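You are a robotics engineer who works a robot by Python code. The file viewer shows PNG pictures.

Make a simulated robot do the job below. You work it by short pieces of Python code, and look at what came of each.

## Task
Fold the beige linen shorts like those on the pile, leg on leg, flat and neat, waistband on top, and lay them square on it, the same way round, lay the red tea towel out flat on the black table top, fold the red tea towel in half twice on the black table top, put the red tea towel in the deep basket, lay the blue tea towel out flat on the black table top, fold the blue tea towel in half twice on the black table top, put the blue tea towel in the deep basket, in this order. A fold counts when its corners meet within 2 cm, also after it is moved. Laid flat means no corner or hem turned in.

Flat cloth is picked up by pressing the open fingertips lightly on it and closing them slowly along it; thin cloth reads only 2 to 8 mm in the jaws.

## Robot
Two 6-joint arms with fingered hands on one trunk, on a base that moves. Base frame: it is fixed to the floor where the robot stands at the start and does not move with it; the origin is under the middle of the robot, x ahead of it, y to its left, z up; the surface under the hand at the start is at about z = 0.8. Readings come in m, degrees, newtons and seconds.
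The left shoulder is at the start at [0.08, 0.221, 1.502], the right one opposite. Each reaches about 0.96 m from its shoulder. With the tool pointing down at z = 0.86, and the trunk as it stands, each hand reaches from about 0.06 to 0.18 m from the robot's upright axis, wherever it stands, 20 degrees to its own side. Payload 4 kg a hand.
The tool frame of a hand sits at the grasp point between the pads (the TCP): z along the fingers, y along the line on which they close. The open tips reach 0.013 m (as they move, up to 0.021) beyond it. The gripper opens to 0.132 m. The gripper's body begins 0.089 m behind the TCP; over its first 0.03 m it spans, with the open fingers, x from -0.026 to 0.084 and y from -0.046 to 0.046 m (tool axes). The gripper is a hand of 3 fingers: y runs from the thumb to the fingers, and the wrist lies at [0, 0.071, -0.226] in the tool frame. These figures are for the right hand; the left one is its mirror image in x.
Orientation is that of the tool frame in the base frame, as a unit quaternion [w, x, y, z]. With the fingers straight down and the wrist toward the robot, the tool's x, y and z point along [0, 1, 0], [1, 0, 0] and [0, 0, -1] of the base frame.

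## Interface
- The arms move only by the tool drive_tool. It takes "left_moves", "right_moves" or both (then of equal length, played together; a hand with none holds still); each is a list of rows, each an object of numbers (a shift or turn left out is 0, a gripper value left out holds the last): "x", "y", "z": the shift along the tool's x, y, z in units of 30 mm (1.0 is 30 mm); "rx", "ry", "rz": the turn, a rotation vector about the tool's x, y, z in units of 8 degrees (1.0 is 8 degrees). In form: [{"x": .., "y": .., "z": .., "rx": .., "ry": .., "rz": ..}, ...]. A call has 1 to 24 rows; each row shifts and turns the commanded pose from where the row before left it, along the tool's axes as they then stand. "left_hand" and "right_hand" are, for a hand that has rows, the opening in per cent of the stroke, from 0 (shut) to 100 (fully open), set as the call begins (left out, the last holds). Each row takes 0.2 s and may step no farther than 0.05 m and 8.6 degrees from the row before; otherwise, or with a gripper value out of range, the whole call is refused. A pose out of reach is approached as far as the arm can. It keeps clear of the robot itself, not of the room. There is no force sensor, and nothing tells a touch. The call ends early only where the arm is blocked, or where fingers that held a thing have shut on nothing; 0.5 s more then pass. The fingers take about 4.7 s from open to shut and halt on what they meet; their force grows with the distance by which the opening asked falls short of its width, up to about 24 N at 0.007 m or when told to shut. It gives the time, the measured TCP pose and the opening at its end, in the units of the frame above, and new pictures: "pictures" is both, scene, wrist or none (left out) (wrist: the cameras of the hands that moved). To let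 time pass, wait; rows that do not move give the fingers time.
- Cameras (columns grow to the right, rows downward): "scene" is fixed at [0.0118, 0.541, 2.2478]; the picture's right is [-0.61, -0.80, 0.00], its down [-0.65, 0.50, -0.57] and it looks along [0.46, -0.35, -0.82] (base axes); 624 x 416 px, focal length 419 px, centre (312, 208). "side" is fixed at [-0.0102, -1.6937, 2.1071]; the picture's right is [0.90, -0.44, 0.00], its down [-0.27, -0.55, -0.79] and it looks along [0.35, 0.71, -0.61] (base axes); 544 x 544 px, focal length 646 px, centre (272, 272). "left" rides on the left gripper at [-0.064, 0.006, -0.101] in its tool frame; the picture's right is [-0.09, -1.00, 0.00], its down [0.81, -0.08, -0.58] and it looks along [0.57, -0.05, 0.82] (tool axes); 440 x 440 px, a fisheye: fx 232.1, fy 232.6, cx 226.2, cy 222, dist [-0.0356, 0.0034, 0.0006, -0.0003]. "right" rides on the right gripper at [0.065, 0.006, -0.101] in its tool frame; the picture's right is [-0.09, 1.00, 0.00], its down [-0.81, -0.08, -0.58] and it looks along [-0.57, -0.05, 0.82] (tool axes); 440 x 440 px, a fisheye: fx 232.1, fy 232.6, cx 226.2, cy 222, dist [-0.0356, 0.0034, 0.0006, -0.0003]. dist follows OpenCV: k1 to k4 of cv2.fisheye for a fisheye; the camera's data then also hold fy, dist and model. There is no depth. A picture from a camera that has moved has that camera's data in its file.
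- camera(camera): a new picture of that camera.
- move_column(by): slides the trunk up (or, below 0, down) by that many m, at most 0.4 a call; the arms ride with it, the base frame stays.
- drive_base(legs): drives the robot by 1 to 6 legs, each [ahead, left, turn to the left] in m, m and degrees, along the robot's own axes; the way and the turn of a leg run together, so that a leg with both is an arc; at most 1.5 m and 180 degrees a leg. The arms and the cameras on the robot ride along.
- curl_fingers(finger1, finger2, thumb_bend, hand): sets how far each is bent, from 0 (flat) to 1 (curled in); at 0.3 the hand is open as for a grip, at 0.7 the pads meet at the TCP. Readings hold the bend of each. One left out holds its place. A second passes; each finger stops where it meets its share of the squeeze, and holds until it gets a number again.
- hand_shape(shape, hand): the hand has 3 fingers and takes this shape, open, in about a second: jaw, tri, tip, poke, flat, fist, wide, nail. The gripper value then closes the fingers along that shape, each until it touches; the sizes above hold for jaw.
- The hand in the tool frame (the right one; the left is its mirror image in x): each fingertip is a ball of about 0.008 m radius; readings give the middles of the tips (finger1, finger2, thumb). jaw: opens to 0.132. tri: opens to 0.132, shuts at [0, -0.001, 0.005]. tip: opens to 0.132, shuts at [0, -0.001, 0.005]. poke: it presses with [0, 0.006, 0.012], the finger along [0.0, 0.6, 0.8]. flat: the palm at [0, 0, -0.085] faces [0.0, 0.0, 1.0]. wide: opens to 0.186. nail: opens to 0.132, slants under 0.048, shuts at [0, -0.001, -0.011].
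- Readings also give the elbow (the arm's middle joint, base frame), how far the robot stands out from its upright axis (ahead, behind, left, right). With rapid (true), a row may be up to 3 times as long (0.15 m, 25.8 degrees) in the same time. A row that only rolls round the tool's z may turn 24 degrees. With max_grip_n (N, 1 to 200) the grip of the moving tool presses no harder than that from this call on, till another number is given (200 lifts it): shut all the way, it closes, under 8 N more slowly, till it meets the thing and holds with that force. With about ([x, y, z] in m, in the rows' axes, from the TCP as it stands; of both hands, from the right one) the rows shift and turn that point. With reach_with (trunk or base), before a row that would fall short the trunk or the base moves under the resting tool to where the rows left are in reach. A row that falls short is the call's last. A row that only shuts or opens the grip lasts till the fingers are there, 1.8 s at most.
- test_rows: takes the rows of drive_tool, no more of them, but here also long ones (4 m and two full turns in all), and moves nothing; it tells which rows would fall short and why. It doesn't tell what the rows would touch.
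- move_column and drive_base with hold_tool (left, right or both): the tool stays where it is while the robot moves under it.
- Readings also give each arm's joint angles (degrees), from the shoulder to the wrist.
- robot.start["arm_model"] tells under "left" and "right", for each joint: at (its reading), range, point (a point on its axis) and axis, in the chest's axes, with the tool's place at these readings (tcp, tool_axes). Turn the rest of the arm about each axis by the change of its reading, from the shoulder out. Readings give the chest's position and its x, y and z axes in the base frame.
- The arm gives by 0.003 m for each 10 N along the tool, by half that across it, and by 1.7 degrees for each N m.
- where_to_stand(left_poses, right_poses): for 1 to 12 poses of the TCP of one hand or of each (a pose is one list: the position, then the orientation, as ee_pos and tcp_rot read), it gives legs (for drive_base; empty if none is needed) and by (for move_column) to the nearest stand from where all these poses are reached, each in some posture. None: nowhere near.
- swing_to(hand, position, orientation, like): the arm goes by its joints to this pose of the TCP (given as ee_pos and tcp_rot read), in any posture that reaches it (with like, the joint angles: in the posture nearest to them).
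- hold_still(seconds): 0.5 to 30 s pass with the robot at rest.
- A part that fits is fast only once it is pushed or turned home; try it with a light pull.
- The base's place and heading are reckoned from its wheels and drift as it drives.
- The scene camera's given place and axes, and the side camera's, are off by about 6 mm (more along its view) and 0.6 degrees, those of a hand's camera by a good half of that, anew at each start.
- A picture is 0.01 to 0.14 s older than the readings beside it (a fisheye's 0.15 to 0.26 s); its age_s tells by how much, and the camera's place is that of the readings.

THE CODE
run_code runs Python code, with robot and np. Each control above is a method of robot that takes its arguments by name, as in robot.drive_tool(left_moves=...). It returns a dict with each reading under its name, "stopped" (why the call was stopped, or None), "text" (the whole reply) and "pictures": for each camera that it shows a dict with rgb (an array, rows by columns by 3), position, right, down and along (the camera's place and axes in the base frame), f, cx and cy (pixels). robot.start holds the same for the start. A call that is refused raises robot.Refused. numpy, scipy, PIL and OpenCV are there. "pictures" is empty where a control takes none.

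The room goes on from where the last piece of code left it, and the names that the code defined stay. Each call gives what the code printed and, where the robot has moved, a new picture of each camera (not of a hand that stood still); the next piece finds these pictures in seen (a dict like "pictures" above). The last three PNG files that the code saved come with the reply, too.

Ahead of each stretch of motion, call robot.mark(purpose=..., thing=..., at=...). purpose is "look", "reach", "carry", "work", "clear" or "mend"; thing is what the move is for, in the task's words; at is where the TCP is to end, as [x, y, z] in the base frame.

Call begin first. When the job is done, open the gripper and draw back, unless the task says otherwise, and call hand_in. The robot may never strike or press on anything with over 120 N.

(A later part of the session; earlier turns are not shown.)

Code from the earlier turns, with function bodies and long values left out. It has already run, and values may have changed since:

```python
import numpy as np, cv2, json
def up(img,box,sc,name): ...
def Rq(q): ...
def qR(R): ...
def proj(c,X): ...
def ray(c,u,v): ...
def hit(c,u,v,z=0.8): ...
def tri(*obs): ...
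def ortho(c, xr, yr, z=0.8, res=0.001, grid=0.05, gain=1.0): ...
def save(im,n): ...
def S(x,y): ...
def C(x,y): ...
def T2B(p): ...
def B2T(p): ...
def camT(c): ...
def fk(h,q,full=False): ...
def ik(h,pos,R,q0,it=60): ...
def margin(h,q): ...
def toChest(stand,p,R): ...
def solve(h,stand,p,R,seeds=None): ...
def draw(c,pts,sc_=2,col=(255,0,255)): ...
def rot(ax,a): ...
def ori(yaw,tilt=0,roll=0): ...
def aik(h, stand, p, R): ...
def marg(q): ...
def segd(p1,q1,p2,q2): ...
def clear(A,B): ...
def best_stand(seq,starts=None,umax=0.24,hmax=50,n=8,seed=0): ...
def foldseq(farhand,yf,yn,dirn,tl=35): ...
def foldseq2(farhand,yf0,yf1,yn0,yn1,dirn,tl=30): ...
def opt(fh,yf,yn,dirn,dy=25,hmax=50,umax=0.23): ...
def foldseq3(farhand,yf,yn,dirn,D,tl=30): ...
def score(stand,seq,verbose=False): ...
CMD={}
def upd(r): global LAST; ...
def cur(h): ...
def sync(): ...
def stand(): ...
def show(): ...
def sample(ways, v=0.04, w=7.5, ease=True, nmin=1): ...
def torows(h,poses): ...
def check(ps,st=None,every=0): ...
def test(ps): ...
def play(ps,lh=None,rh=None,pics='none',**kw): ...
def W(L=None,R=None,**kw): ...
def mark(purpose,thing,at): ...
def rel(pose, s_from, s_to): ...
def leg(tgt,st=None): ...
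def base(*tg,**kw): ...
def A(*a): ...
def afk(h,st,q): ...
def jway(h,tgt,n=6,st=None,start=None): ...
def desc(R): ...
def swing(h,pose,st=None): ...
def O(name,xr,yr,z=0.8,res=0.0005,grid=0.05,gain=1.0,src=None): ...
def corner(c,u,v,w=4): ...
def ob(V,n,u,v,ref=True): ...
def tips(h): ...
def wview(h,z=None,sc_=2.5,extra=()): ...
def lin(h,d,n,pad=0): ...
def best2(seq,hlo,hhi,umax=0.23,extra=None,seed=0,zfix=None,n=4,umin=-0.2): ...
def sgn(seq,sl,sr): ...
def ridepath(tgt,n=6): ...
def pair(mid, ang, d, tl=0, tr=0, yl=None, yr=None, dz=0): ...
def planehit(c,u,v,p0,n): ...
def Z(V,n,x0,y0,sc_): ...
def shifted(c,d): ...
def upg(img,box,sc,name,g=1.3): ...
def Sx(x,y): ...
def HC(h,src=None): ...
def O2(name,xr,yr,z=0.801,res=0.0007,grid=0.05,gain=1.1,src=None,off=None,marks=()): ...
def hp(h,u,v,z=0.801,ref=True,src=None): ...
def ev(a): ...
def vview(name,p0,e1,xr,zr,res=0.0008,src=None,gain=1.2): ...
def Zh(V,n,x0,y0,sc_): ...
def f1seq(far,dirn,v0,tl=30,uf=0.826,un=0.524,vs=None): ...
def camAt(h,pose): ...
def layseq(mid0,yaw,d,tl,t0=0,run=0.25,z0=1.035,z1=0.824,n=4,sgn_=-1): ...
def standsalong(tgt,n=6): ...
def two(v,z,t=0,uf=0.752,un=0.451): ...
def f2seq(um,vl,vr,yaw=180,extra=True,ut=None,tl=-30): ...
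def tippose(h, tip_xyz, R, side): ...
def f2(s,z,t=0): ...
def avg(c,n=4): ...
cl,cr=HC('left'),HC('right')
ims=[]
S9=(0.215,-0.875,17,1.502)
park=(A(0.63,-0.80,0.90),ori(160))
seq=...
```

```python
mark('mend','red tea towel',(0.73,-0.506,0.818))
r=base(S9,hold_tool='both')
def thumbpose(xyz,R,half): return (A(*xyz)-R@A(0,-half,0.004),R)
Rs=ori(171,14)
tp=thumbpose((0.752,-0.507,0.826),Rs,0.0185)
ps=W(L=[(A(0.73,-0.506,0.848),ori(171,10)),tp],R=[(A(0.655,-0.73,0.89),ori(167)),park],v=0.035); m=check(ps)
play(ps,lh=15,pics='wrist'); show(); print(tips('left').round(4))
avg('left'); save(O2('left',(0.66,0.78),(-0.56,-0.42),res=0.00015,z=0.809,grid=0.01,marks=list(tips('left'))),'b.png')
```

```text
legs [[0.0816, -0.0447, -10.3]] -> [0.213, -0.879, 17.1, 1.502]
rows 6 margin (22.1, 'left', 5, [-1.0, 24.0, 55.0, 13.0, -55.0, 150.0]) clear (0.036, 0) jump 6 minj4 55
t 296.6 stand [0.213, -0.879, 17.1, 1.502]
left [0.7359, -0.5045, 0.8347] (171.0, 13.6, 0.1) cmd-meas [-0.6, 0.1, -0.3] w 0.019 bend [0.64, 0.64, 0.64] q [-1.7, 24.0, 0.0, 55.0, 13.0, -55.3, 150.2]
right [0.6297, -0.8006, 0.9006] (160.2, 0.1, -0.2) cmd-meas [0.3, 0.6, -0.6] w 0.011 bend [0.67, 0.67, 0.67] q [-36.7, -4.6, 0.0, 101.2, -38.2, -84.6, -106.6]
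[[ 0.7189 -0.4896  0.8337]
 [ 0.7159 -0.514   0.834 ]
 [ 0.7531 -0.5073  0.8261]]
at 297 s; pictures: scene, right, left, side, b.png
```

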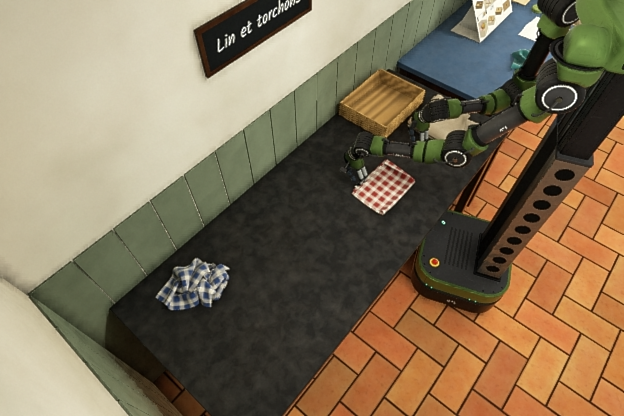

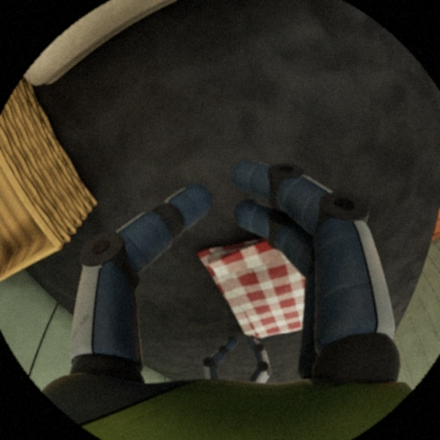

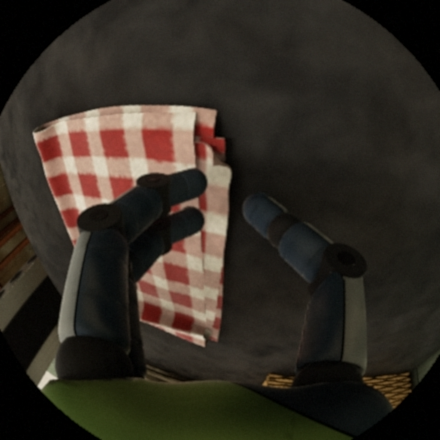

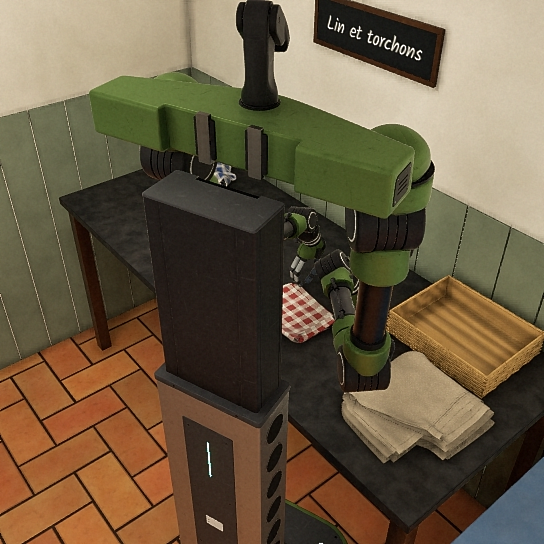

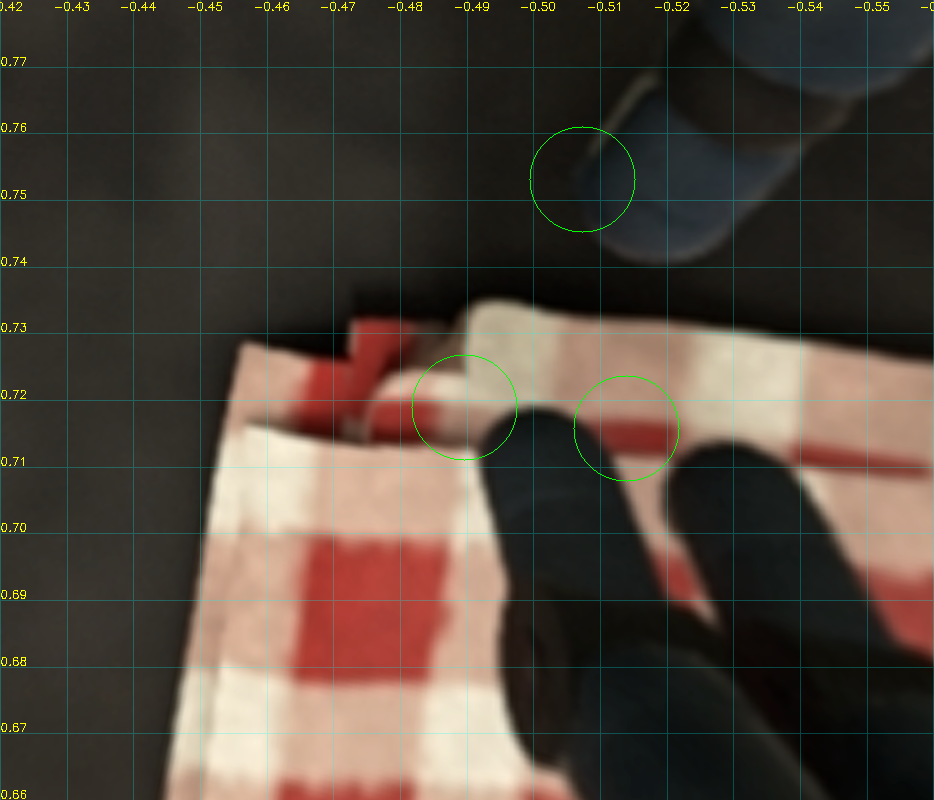

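```python
Rs=ori(171,16); hf=0.028
ps=W(L=[thumbpose((0.749,-0.5045,0.8088),Rs,hf)],nmin=5); check(ps); play(ps,lh=30); print(tips('left').round(4))
ps=W(L=[thumbpose((0.7375,-0.5030,0.8088),Rs,hf),thumbpose((0.730,-0.5025,0.8125),Rs,hf),thumbpose((0.722,-0.502,0.8155),Rs,hf)],v=0.005,ease=False); play(ps,pics='wrist'); show(); print(tips('left').round(4))
avg('left'); avg('right'); upg(seen['left']['rgb'],(160,110,320,270),6,'a.png'); upg(seen['right']['rgb'],(200,300,300,385),8,'b.png')
```

```text
rows 5 margin (22.2, 'left', 0, [-1.0, 24.0, 54.0, 13.0, -55.0, 150.0]) clear (0.101, 0) jump 1 minj4 52
[[ 0.6994 -0.486   0.8235]
 [ 0.6957 -0.5089  0.8259]
 [ 0.7513 -0.5053  0.8107]]
t 299.9 stand [0.213, -0.879, 17.1, 1.502]
left [0.6973, -0.4985, 0.8275] (171.1, 15.7, 0.1) cmd-meas [-0.8, 0.6, -0.4] w 0.0387 bend [0.58, 0.58, 0.58] q [-0.2, 18.8, 0.0, 61.6, 12.2, -58.8, 149.6]
right [0.6297, -0.8003, 0.9008] (160.3, 0.1, -0.2) cmd-meas [0.3, 0.3, -0.8] w 0.011 bend [0.67, 0.67, 0.67] q [-36.7, -4.5, 0.0, 101.1, -38.2, -84.6, -106.6]
[[ 0.6718 -0.4835  0.8288]
 [ 0.6681 -0.5064  0.8312]
 [ 0.7237 -0.5029  0.816 ]]
at 300 s; pictures: scene, left, side, a.png, b.png
```

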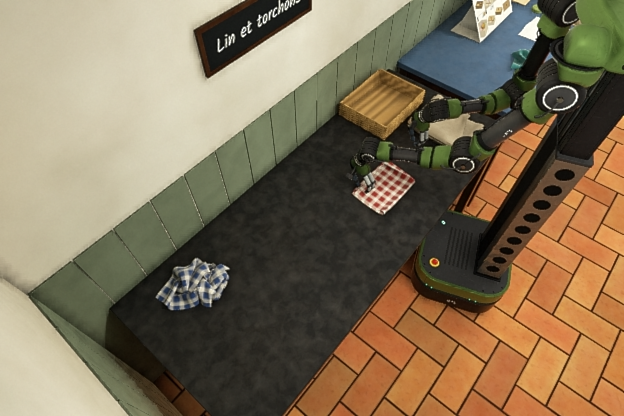

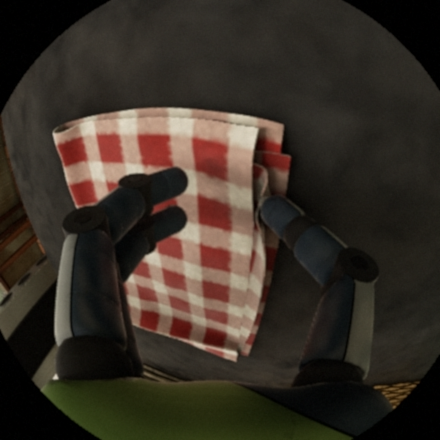

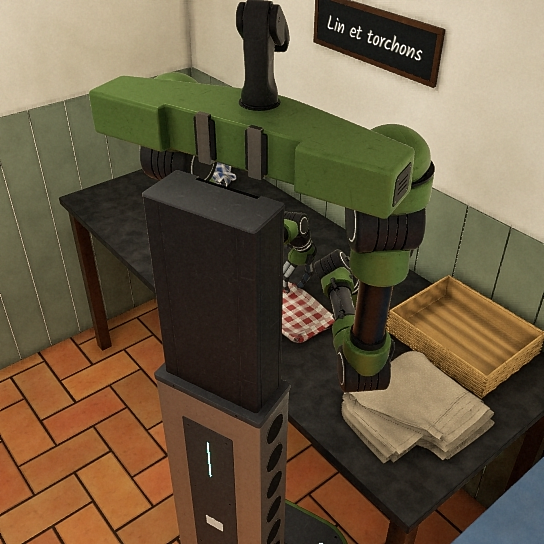

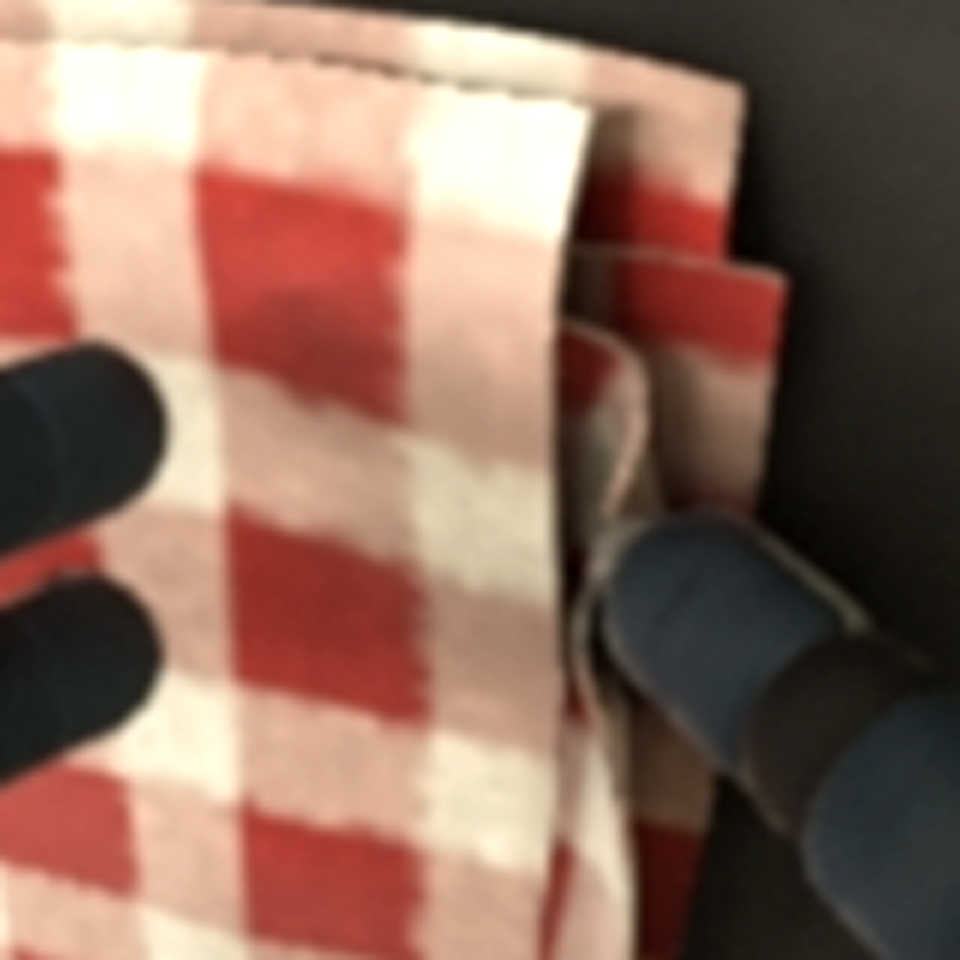

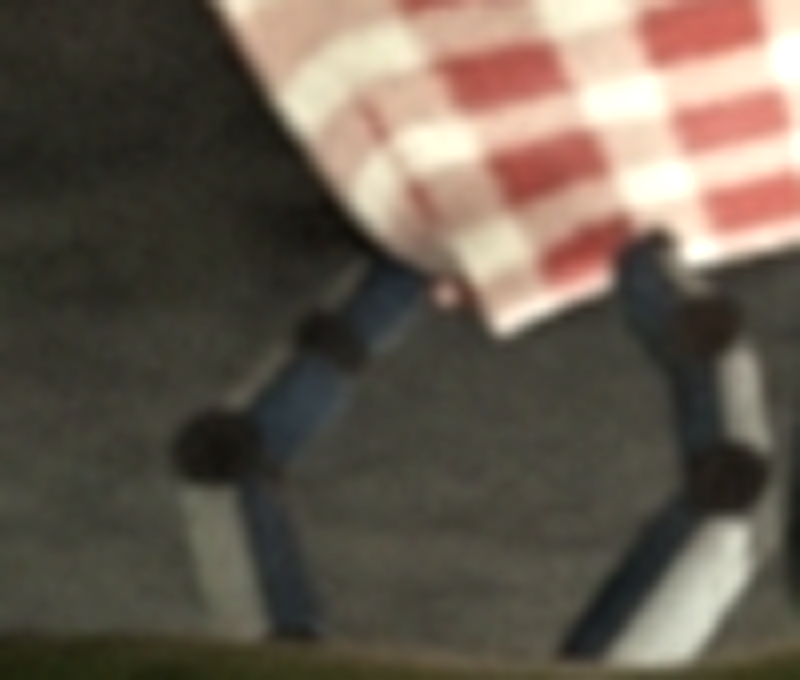

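```python
ps=W(L=[thumbpose((0.702,-0.500,0.8150),ori(171,5),hf)],v=0.006,w=3,ease=False); play(ps,pics='wrist'); show(); print(tips('left').round(4))
avg('left'); avg('right'); upg(seen['left']['rgb'],(160,110,320,270),6,'a.png'); upg(seen['right']['rgb'],(200,300,300,385),8,'b.png')
```

```text
t 301.2 stand [0.213, -0.879, 17.1, 1.502]
left [0.6758, -0.4959, 0.8218] (171.0, 4.9, -0.1) cmd-meas [-1.0, 0.2, -0.4] w 0.0387 bend [0.58, 0.58, 0.58] q [3.5, 8.9, 0.0, 73.3, 20.9, -52.6, 141.8]
right [0.6298, -0.8004, 0.9007] (160.3, 0.1, -0.2) cmd-meas [0.2, 0.4, -0.7] w 0.011 bend [0.67, 0.67, 0.67] q [-36.6, -4.5, 0.0, 101.0, -38.2, -84.5, -106.6]
[[ 0.6505 -0.4808  0.818 ]
 [ 0.6463 -0.5036  0.8203]
 [ 0.7038 -0.5005  0.8154]]
at 301 s; pictures: scene, left, side, a.png, b.png
```

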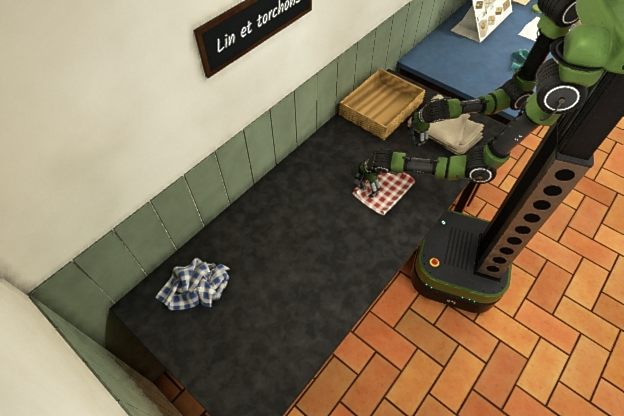

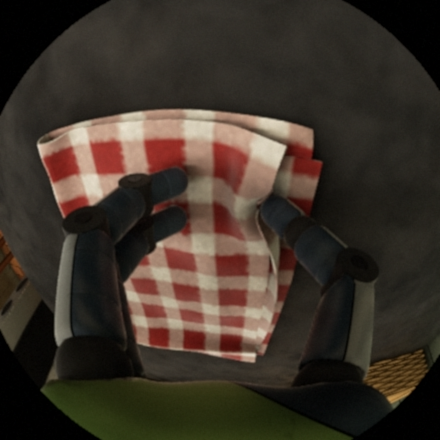

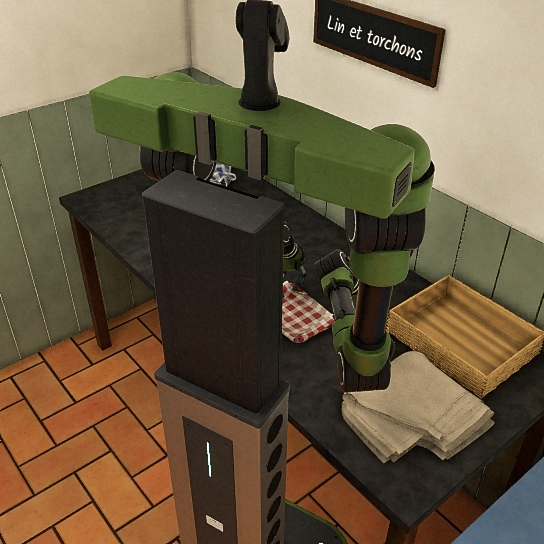

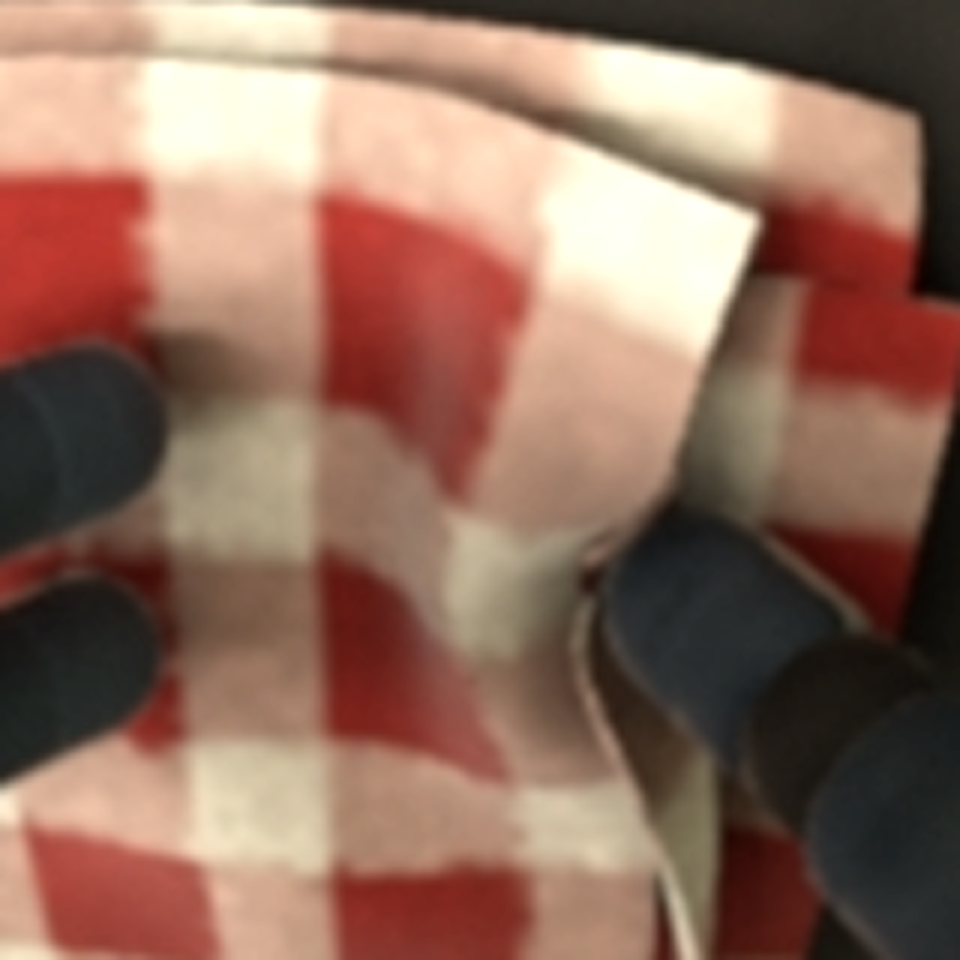

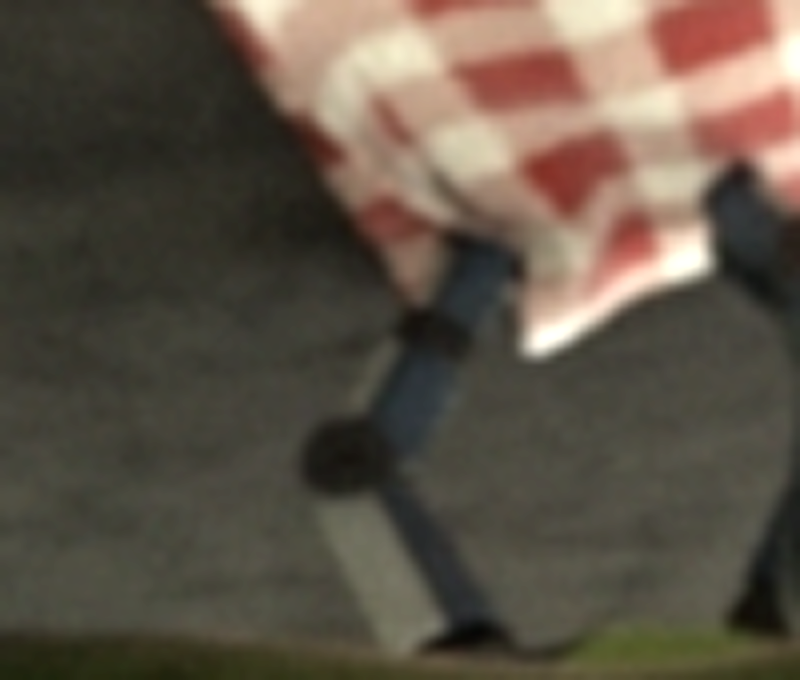

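```python
ps=W(L=[(A(0.686,-0.4975,0.8205),ori(171,1))],nmin=8,ease=False); play(ps,lh=0); show(); print(tips('left').round(4))
ps=W(L=[(A(0.672,-0.495,0.875),ori(171,-3))],v=0.02); play(ps,pics='wrist')
avg('left',2); avg('right',2); upg(seen['left']['rgb'],(60,60,360,380),3,'a.png'); upg(seen['right']['rgb'],(170,220,330,385),5,'b.png')
```

```text
t 303.5 stand [0.213, -0.879, 17.1, 1.502]
left [0.6866, -0.4978, 0.8212] (171.1, 1.2, 0.0) cmd-meas [-0.6, 0.3, -0.7] w 0.0 bend [0.7, 0.7, 0.7] q [3.9, 8.6, 0.0, 72.9, 24.6, -49.3, 139.2]
right [0.6297, -0.8003, 0.9002] (160.3, 0.1, -0.2) cmd-meas [0.3, 0.3, -0.2] w 0.011 bend [0.67, 0.67, 0.67] q [-36.6, -4.5, 0.0, 100.9, -38.2, -84.4, -106.6]
[[ 0.682  -0.4848  0.8141]
 [ 0.6784 -0.5085  0.8144]
 [ 0.6981 -0.5002  0.8149]]
at 305 s; pictures: scene, left, side, a.png, b.png
```

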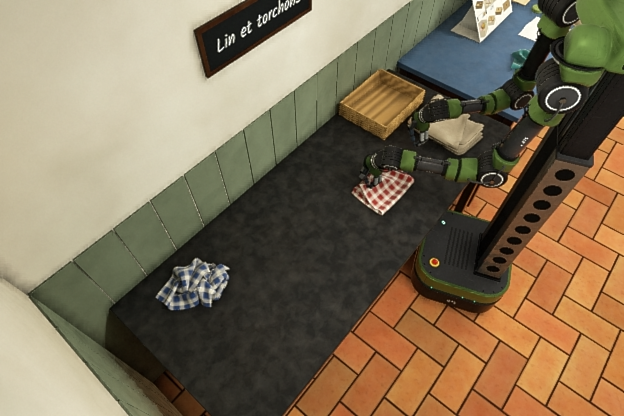

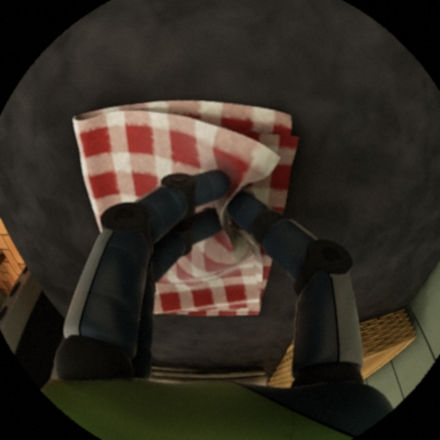

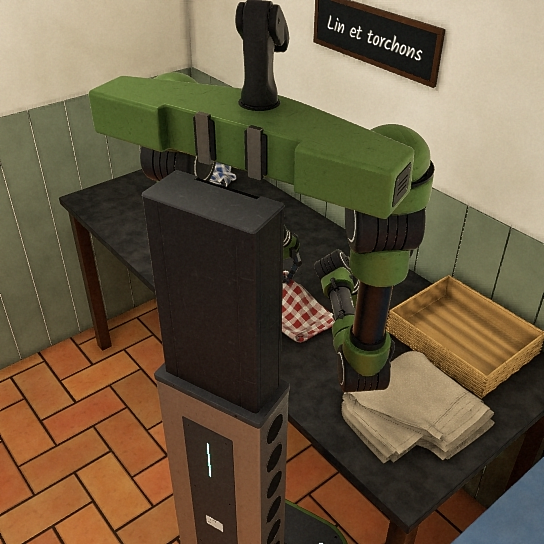

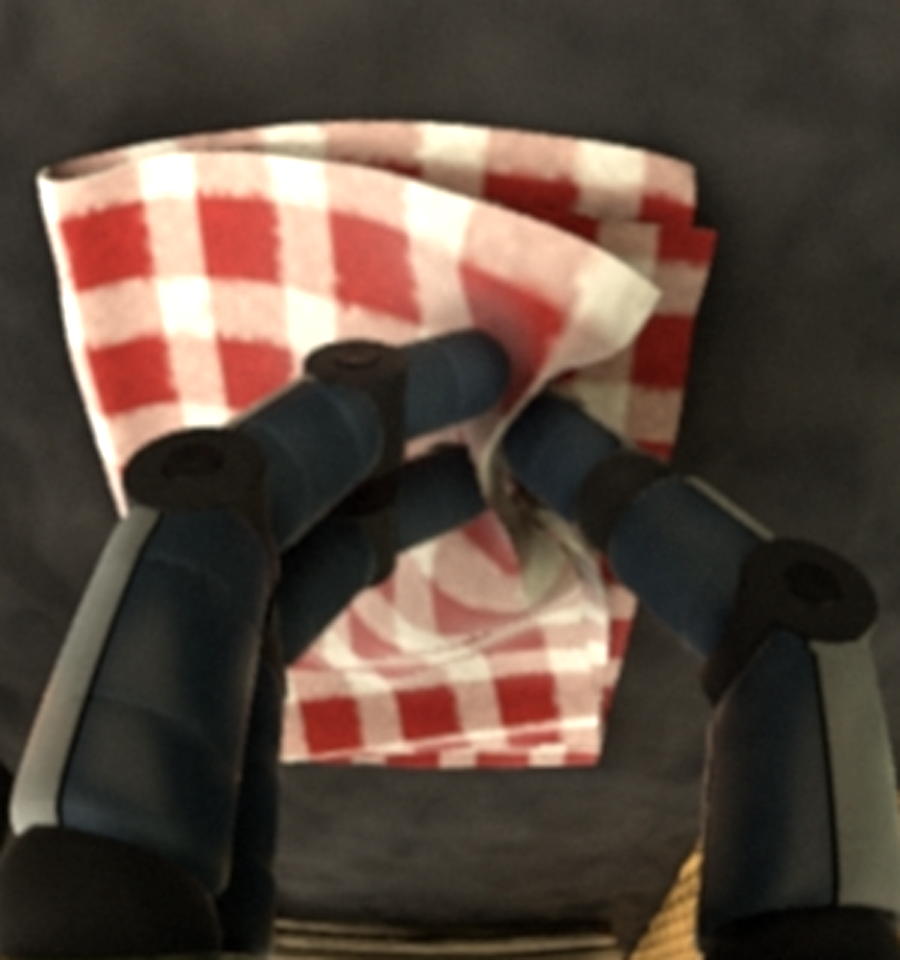

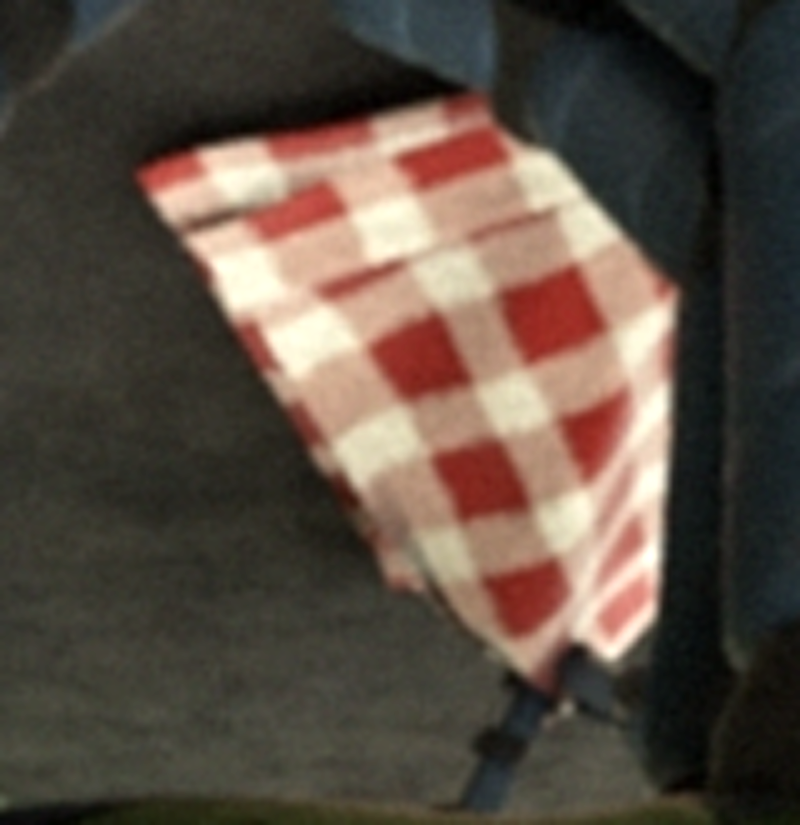

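```python
ps=W(L=[(A(0.62,-0.492,0.928),ori(170,-6)),(A(0.555,-0.487,0.947),ori(170,-12)),(A(0.49,-0.482,0.93),ori(169,-20))],v=0.025); check(ps); play(ps,pics='wrist')
avg('left',2); avg('right',2); avg('scene',2); upg(seen['left']['rgb'],(100,60,440,400),3,'a.png'); upg(seen['right']['rgb'],(150,190,380,385),4,'b.png'); up(seen['scene']['rgb'],(330,135,450,235),8,'c.png')
```

```text
rows 10 margin (29.7, 'left', 7, [32.0, -22.0, 117.0, 51.0, -69.0, 112.0]) clear (0.141, 0) jump 8 minj4 91
at 308 s; pictures: scene, left, side, a.png, b.png, c.png
```

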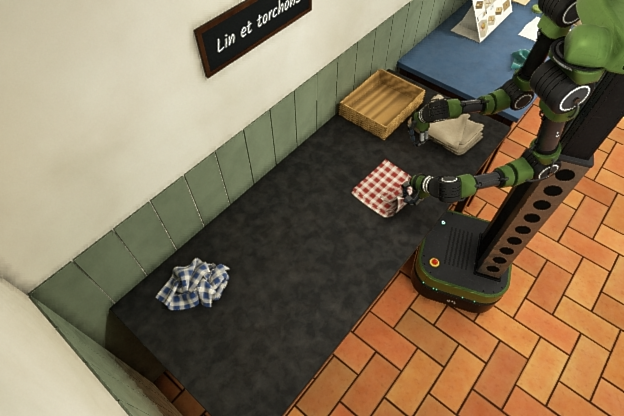

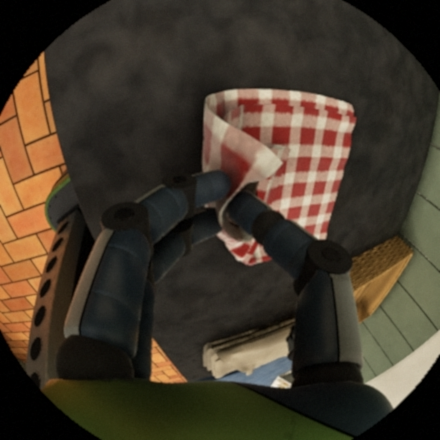

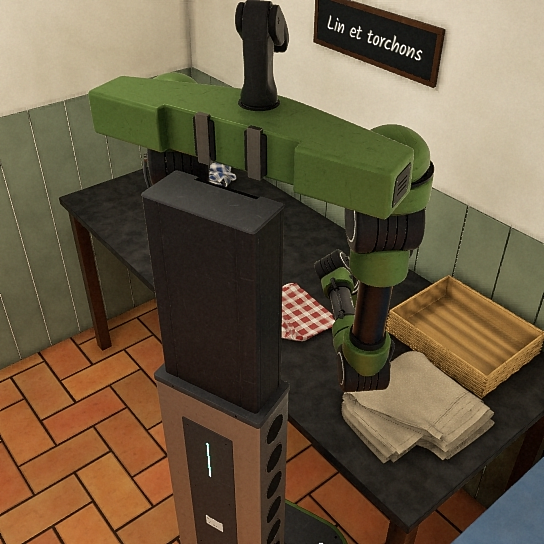

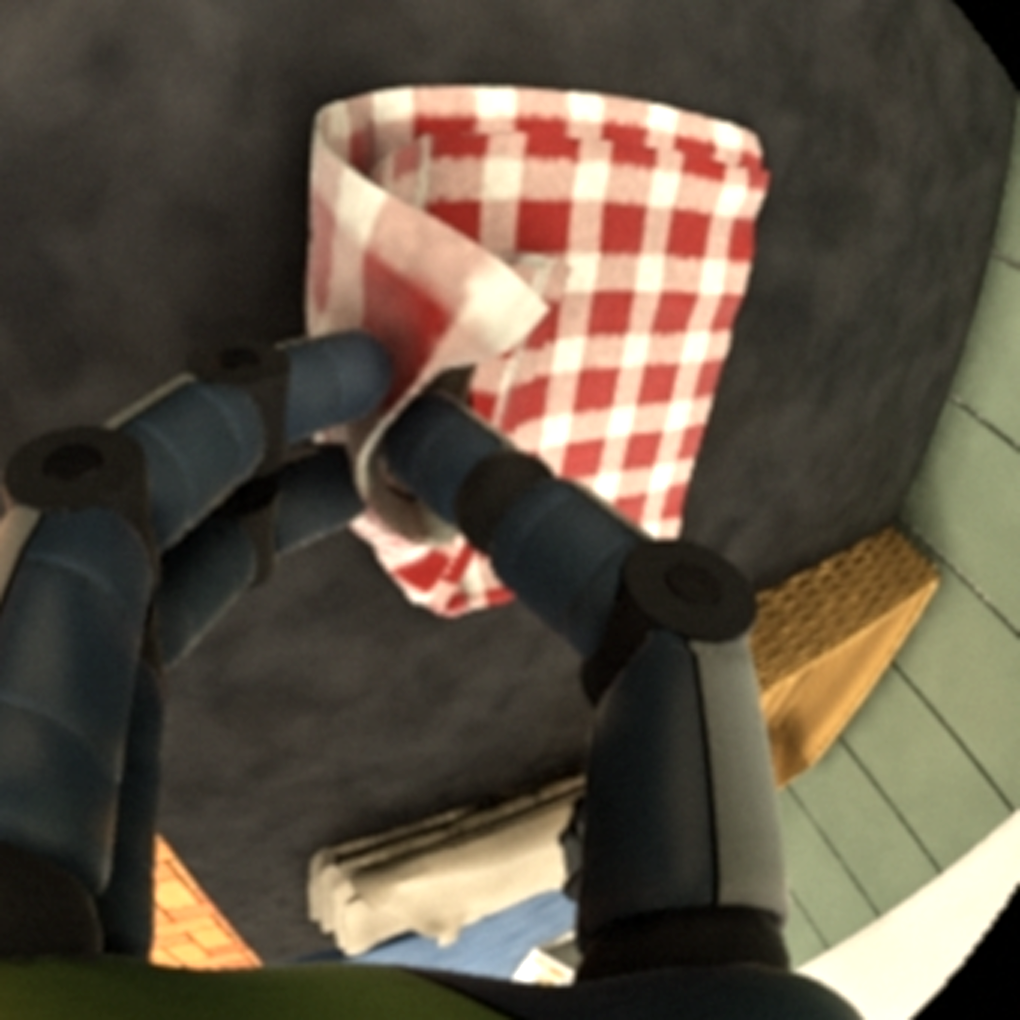

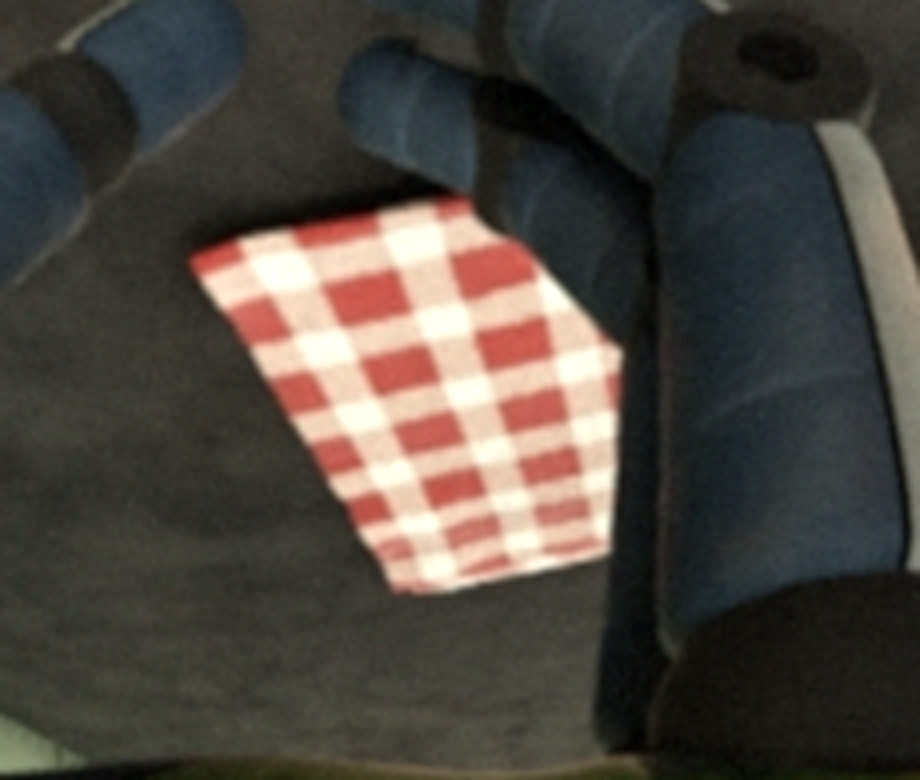

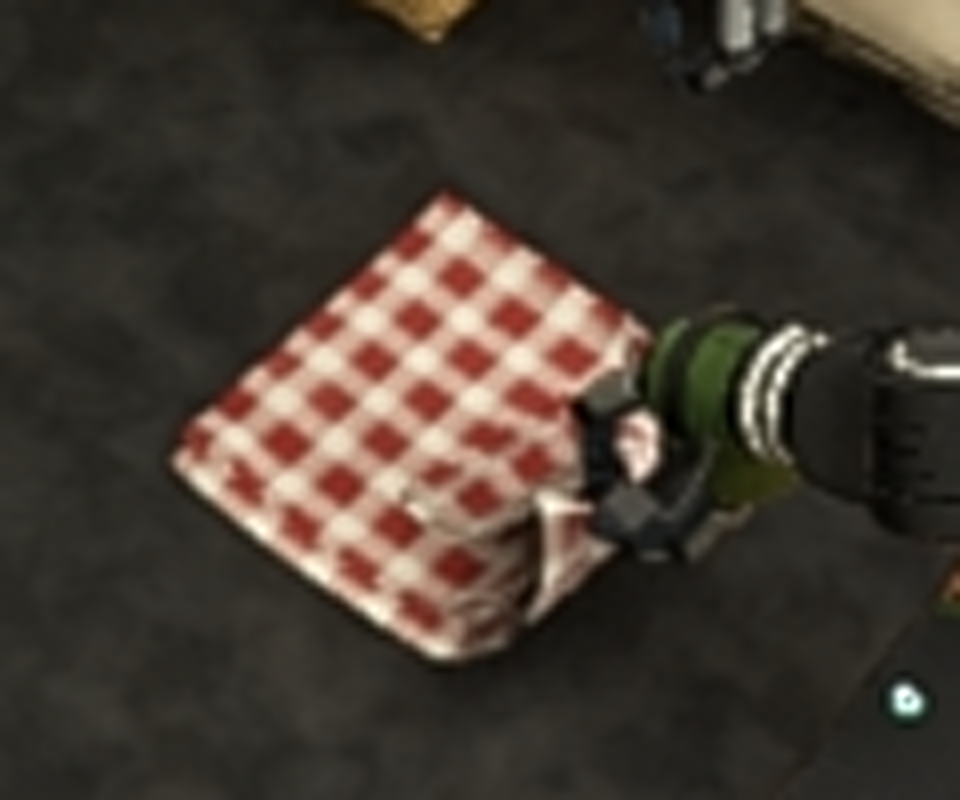

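```python
avg('left'); avg('scene'); avg('side')
save(O2('left',(0.42,0.80),(-0.76,-0.40),res=0.0004,z=0.806),'a.png'); save(O2('scene',(0.42,0.80),(-0.76,-0.40),res=0.0004,z=0.806),'b.png'); up(seen['side']['rgb'],(270,270,350,350),10,'c.png'); show()
```

```text
t 307.7 stand [0.213, -0.879, 17.1, 1.502]
left [0.4944, -0.4829, 0.9323] (169.1, -19.5, -0.1) cmd-meas [-4.4, 0.9, -2.3] w 0.0 bend [0.71, 0.7, 0.7] q [37.2, -23.8, 0.0, 116.5, 56.2, -70.3, 105.4]
right [0.6299, -0.8002, 0.9002] (160.3, 0.1, -0.2) cmd-meas [0.1, 0.2, -0.2] w 0.011 bend [0.67, 0.67, 0.67] q [-36.5, -4.3, 0.0, 100.8, -38.2, -84.4, -106.6]
at 308 s; pictures: a.png, b.png, c.png
```

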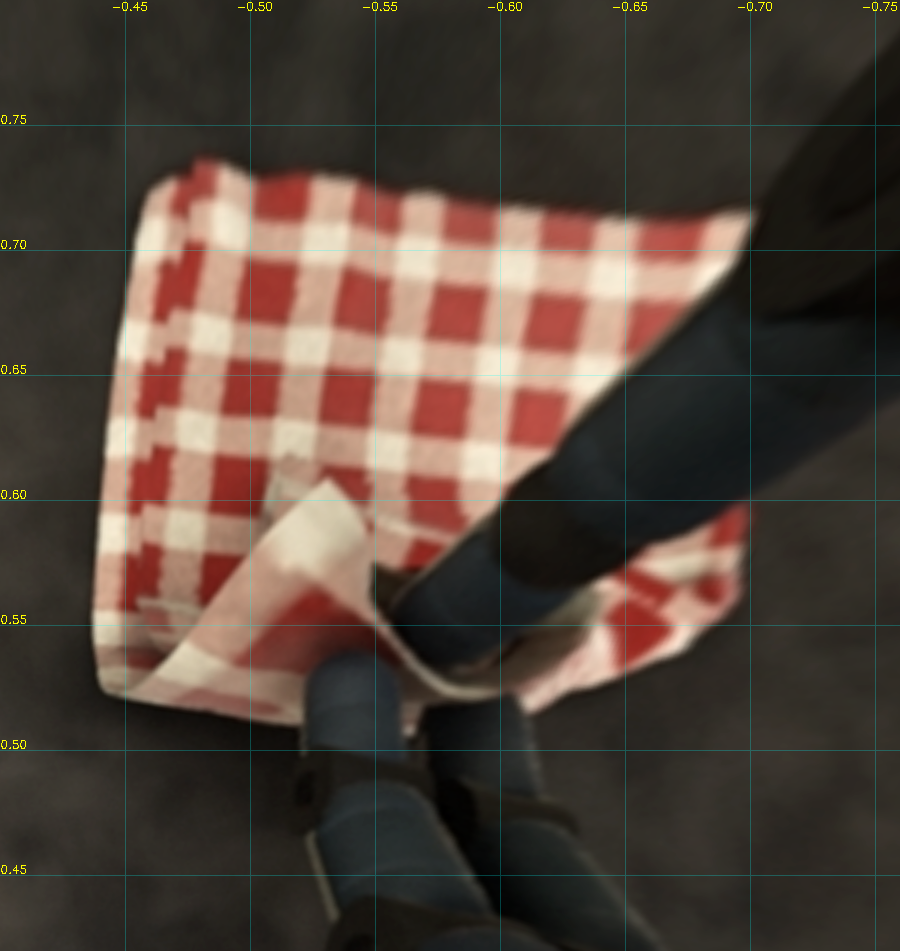

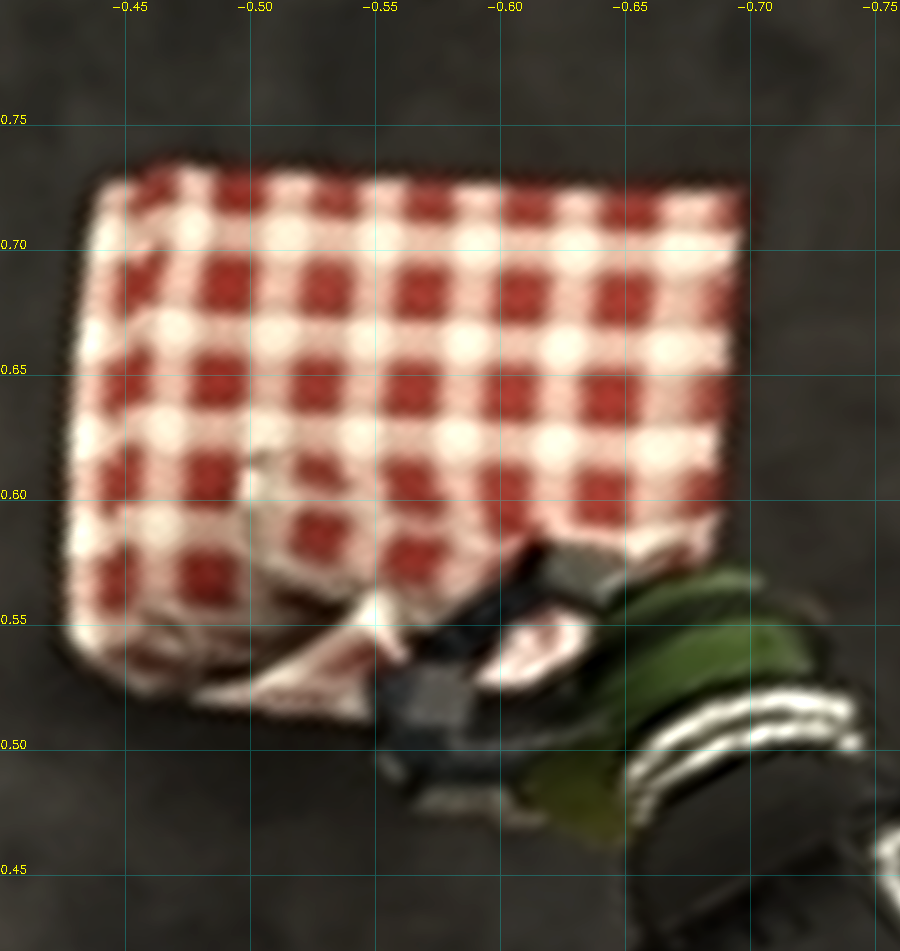

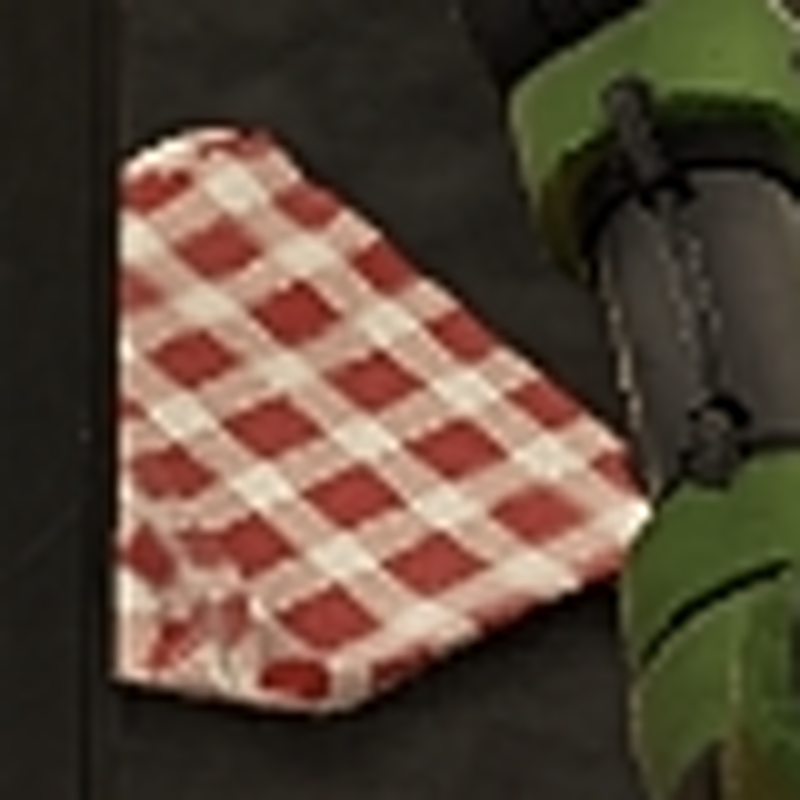

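```python
for tl_ in(-45,-60):
  for u_,v_ in((0.74,-0.50),(0.78,-0.48)):
    ps=W(L=[(A(0.56,-0.50,1.08),ori(168,-30)),(A(0.66,-0.50,1.27),ori(166,tl_*0.9)),(A(u_,v_,1.41),ori(165,tl_))],v=0.04); print(tl_,u_); m=check(ps,every=100)
```

```text
-45 0.74
0 {'left': [39.0, -25.0, 118.0, 58.0, -72.0, 105.0]} 0.212
15 {'left': [15.0, 32.0, 131.0, 48.0, -83.0, 167.0]} 0.174
rows 16 margin (5.0, 'left', 15, [15.0, 32.0, 131.0, 48.0, -83.0, 167.0]) clear (0.173, 14) jump 6 minj4 118
-45 0.78
0 {'left': [39.0, -25.0, 118.0, 58.0, -72.0, 105.0]} 0.212
15 {'left': [15.0, 35.0, 122.0, 48.0, -80.0, 163.0]} 0.176
rows 16 margin (7.5, 'left', 8, [24.0, -1.0, 139.0, 54.0, -78.0, 147.0]) clear (0.173, 13) jump 6 minj4 118
-60 0.74
0 {'left': [39.0, -25.0, 118.0, 58.0, -72.0, 105.0]} 0.212
15 {'left': [18.0, 21.0, 133.0, 57.0, -65.0, 159.0]} 0.176
rows 16 margin (9.2, 'left', 9, [26.0, -5.0, 138.0, 66.0, -67.0, 138.0]) clear (0.176, 15) jump 5 minj4 118
-60 0.78
0 {'left': [39.0, -25.0, 118.0, 58.0, -72.0, 105.0]} 0.212
15 {'left': [17.0, 26.0, 125.0, 57.0, -62.0, 155.0]} 0.174
rows 16 margin (8.9, 'left', 8, [27.0, -7.0, 138.0, 66.0, -68.0, 137.0]) clear (0.174, 15) jump 6 minj4 118
at 308 s; pictures: none, as the robot has not moved
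```

```python
mark('mend','red tea towel',(0.75,-0.48,1.41))
ps=W(L=[(A(0.58,-0.49,1.08),ori(166,-30)),(A(0.68,-0.485,1.27),ori(163,-50)),(A(0.75,-0.48,1.41),ori(162,-58))],v=0.04); m=check(ps)
play(ps,pics='wrist'); show()
for c in('left','right','scene','side'): avg(c,2)
up(seen['scene']['rgb'],(300,60,460,230),6,'a.png'); up(seen['side']['rgb'],(250,100,400,340),4,'b.png'); upg(seen['right']['rgb'],(60,220,380,440),3,'c.png')
```

```text
rows 16 margin (14.0, 'left', 8, [27.0, -2.0, 133.0, 64.0, -73.0, 137.0]) clear (0.185, 14) jump 5 minj4 118
t 311.9 stand [0.213, -0.879, 17.1, 1.502]
left [0.7578, -0.4814, 1.4093] (162.1, -57.6, -0.0) cmd-meas [-7.8, 1.4, 0.7] w 0.0 bend [0.71, 0.71, 0.7] q [18.7, 26.4, 0.0, 126.7, 60.2, -67.4, 156.5]
right [0.6297, -0.8, 0.9001] (160.3, 0.1, -0.2) cmd-meas [0.3, 0.0, -0.1] w 0.011 bend [0.67, 0.67, 0.67] q [-36.7, -4.5, 0.0, 101.0, -38.2, -84.5, -106.6]
at 313 s; pictures: scene, left, side, a.png, b.png, c.png
```

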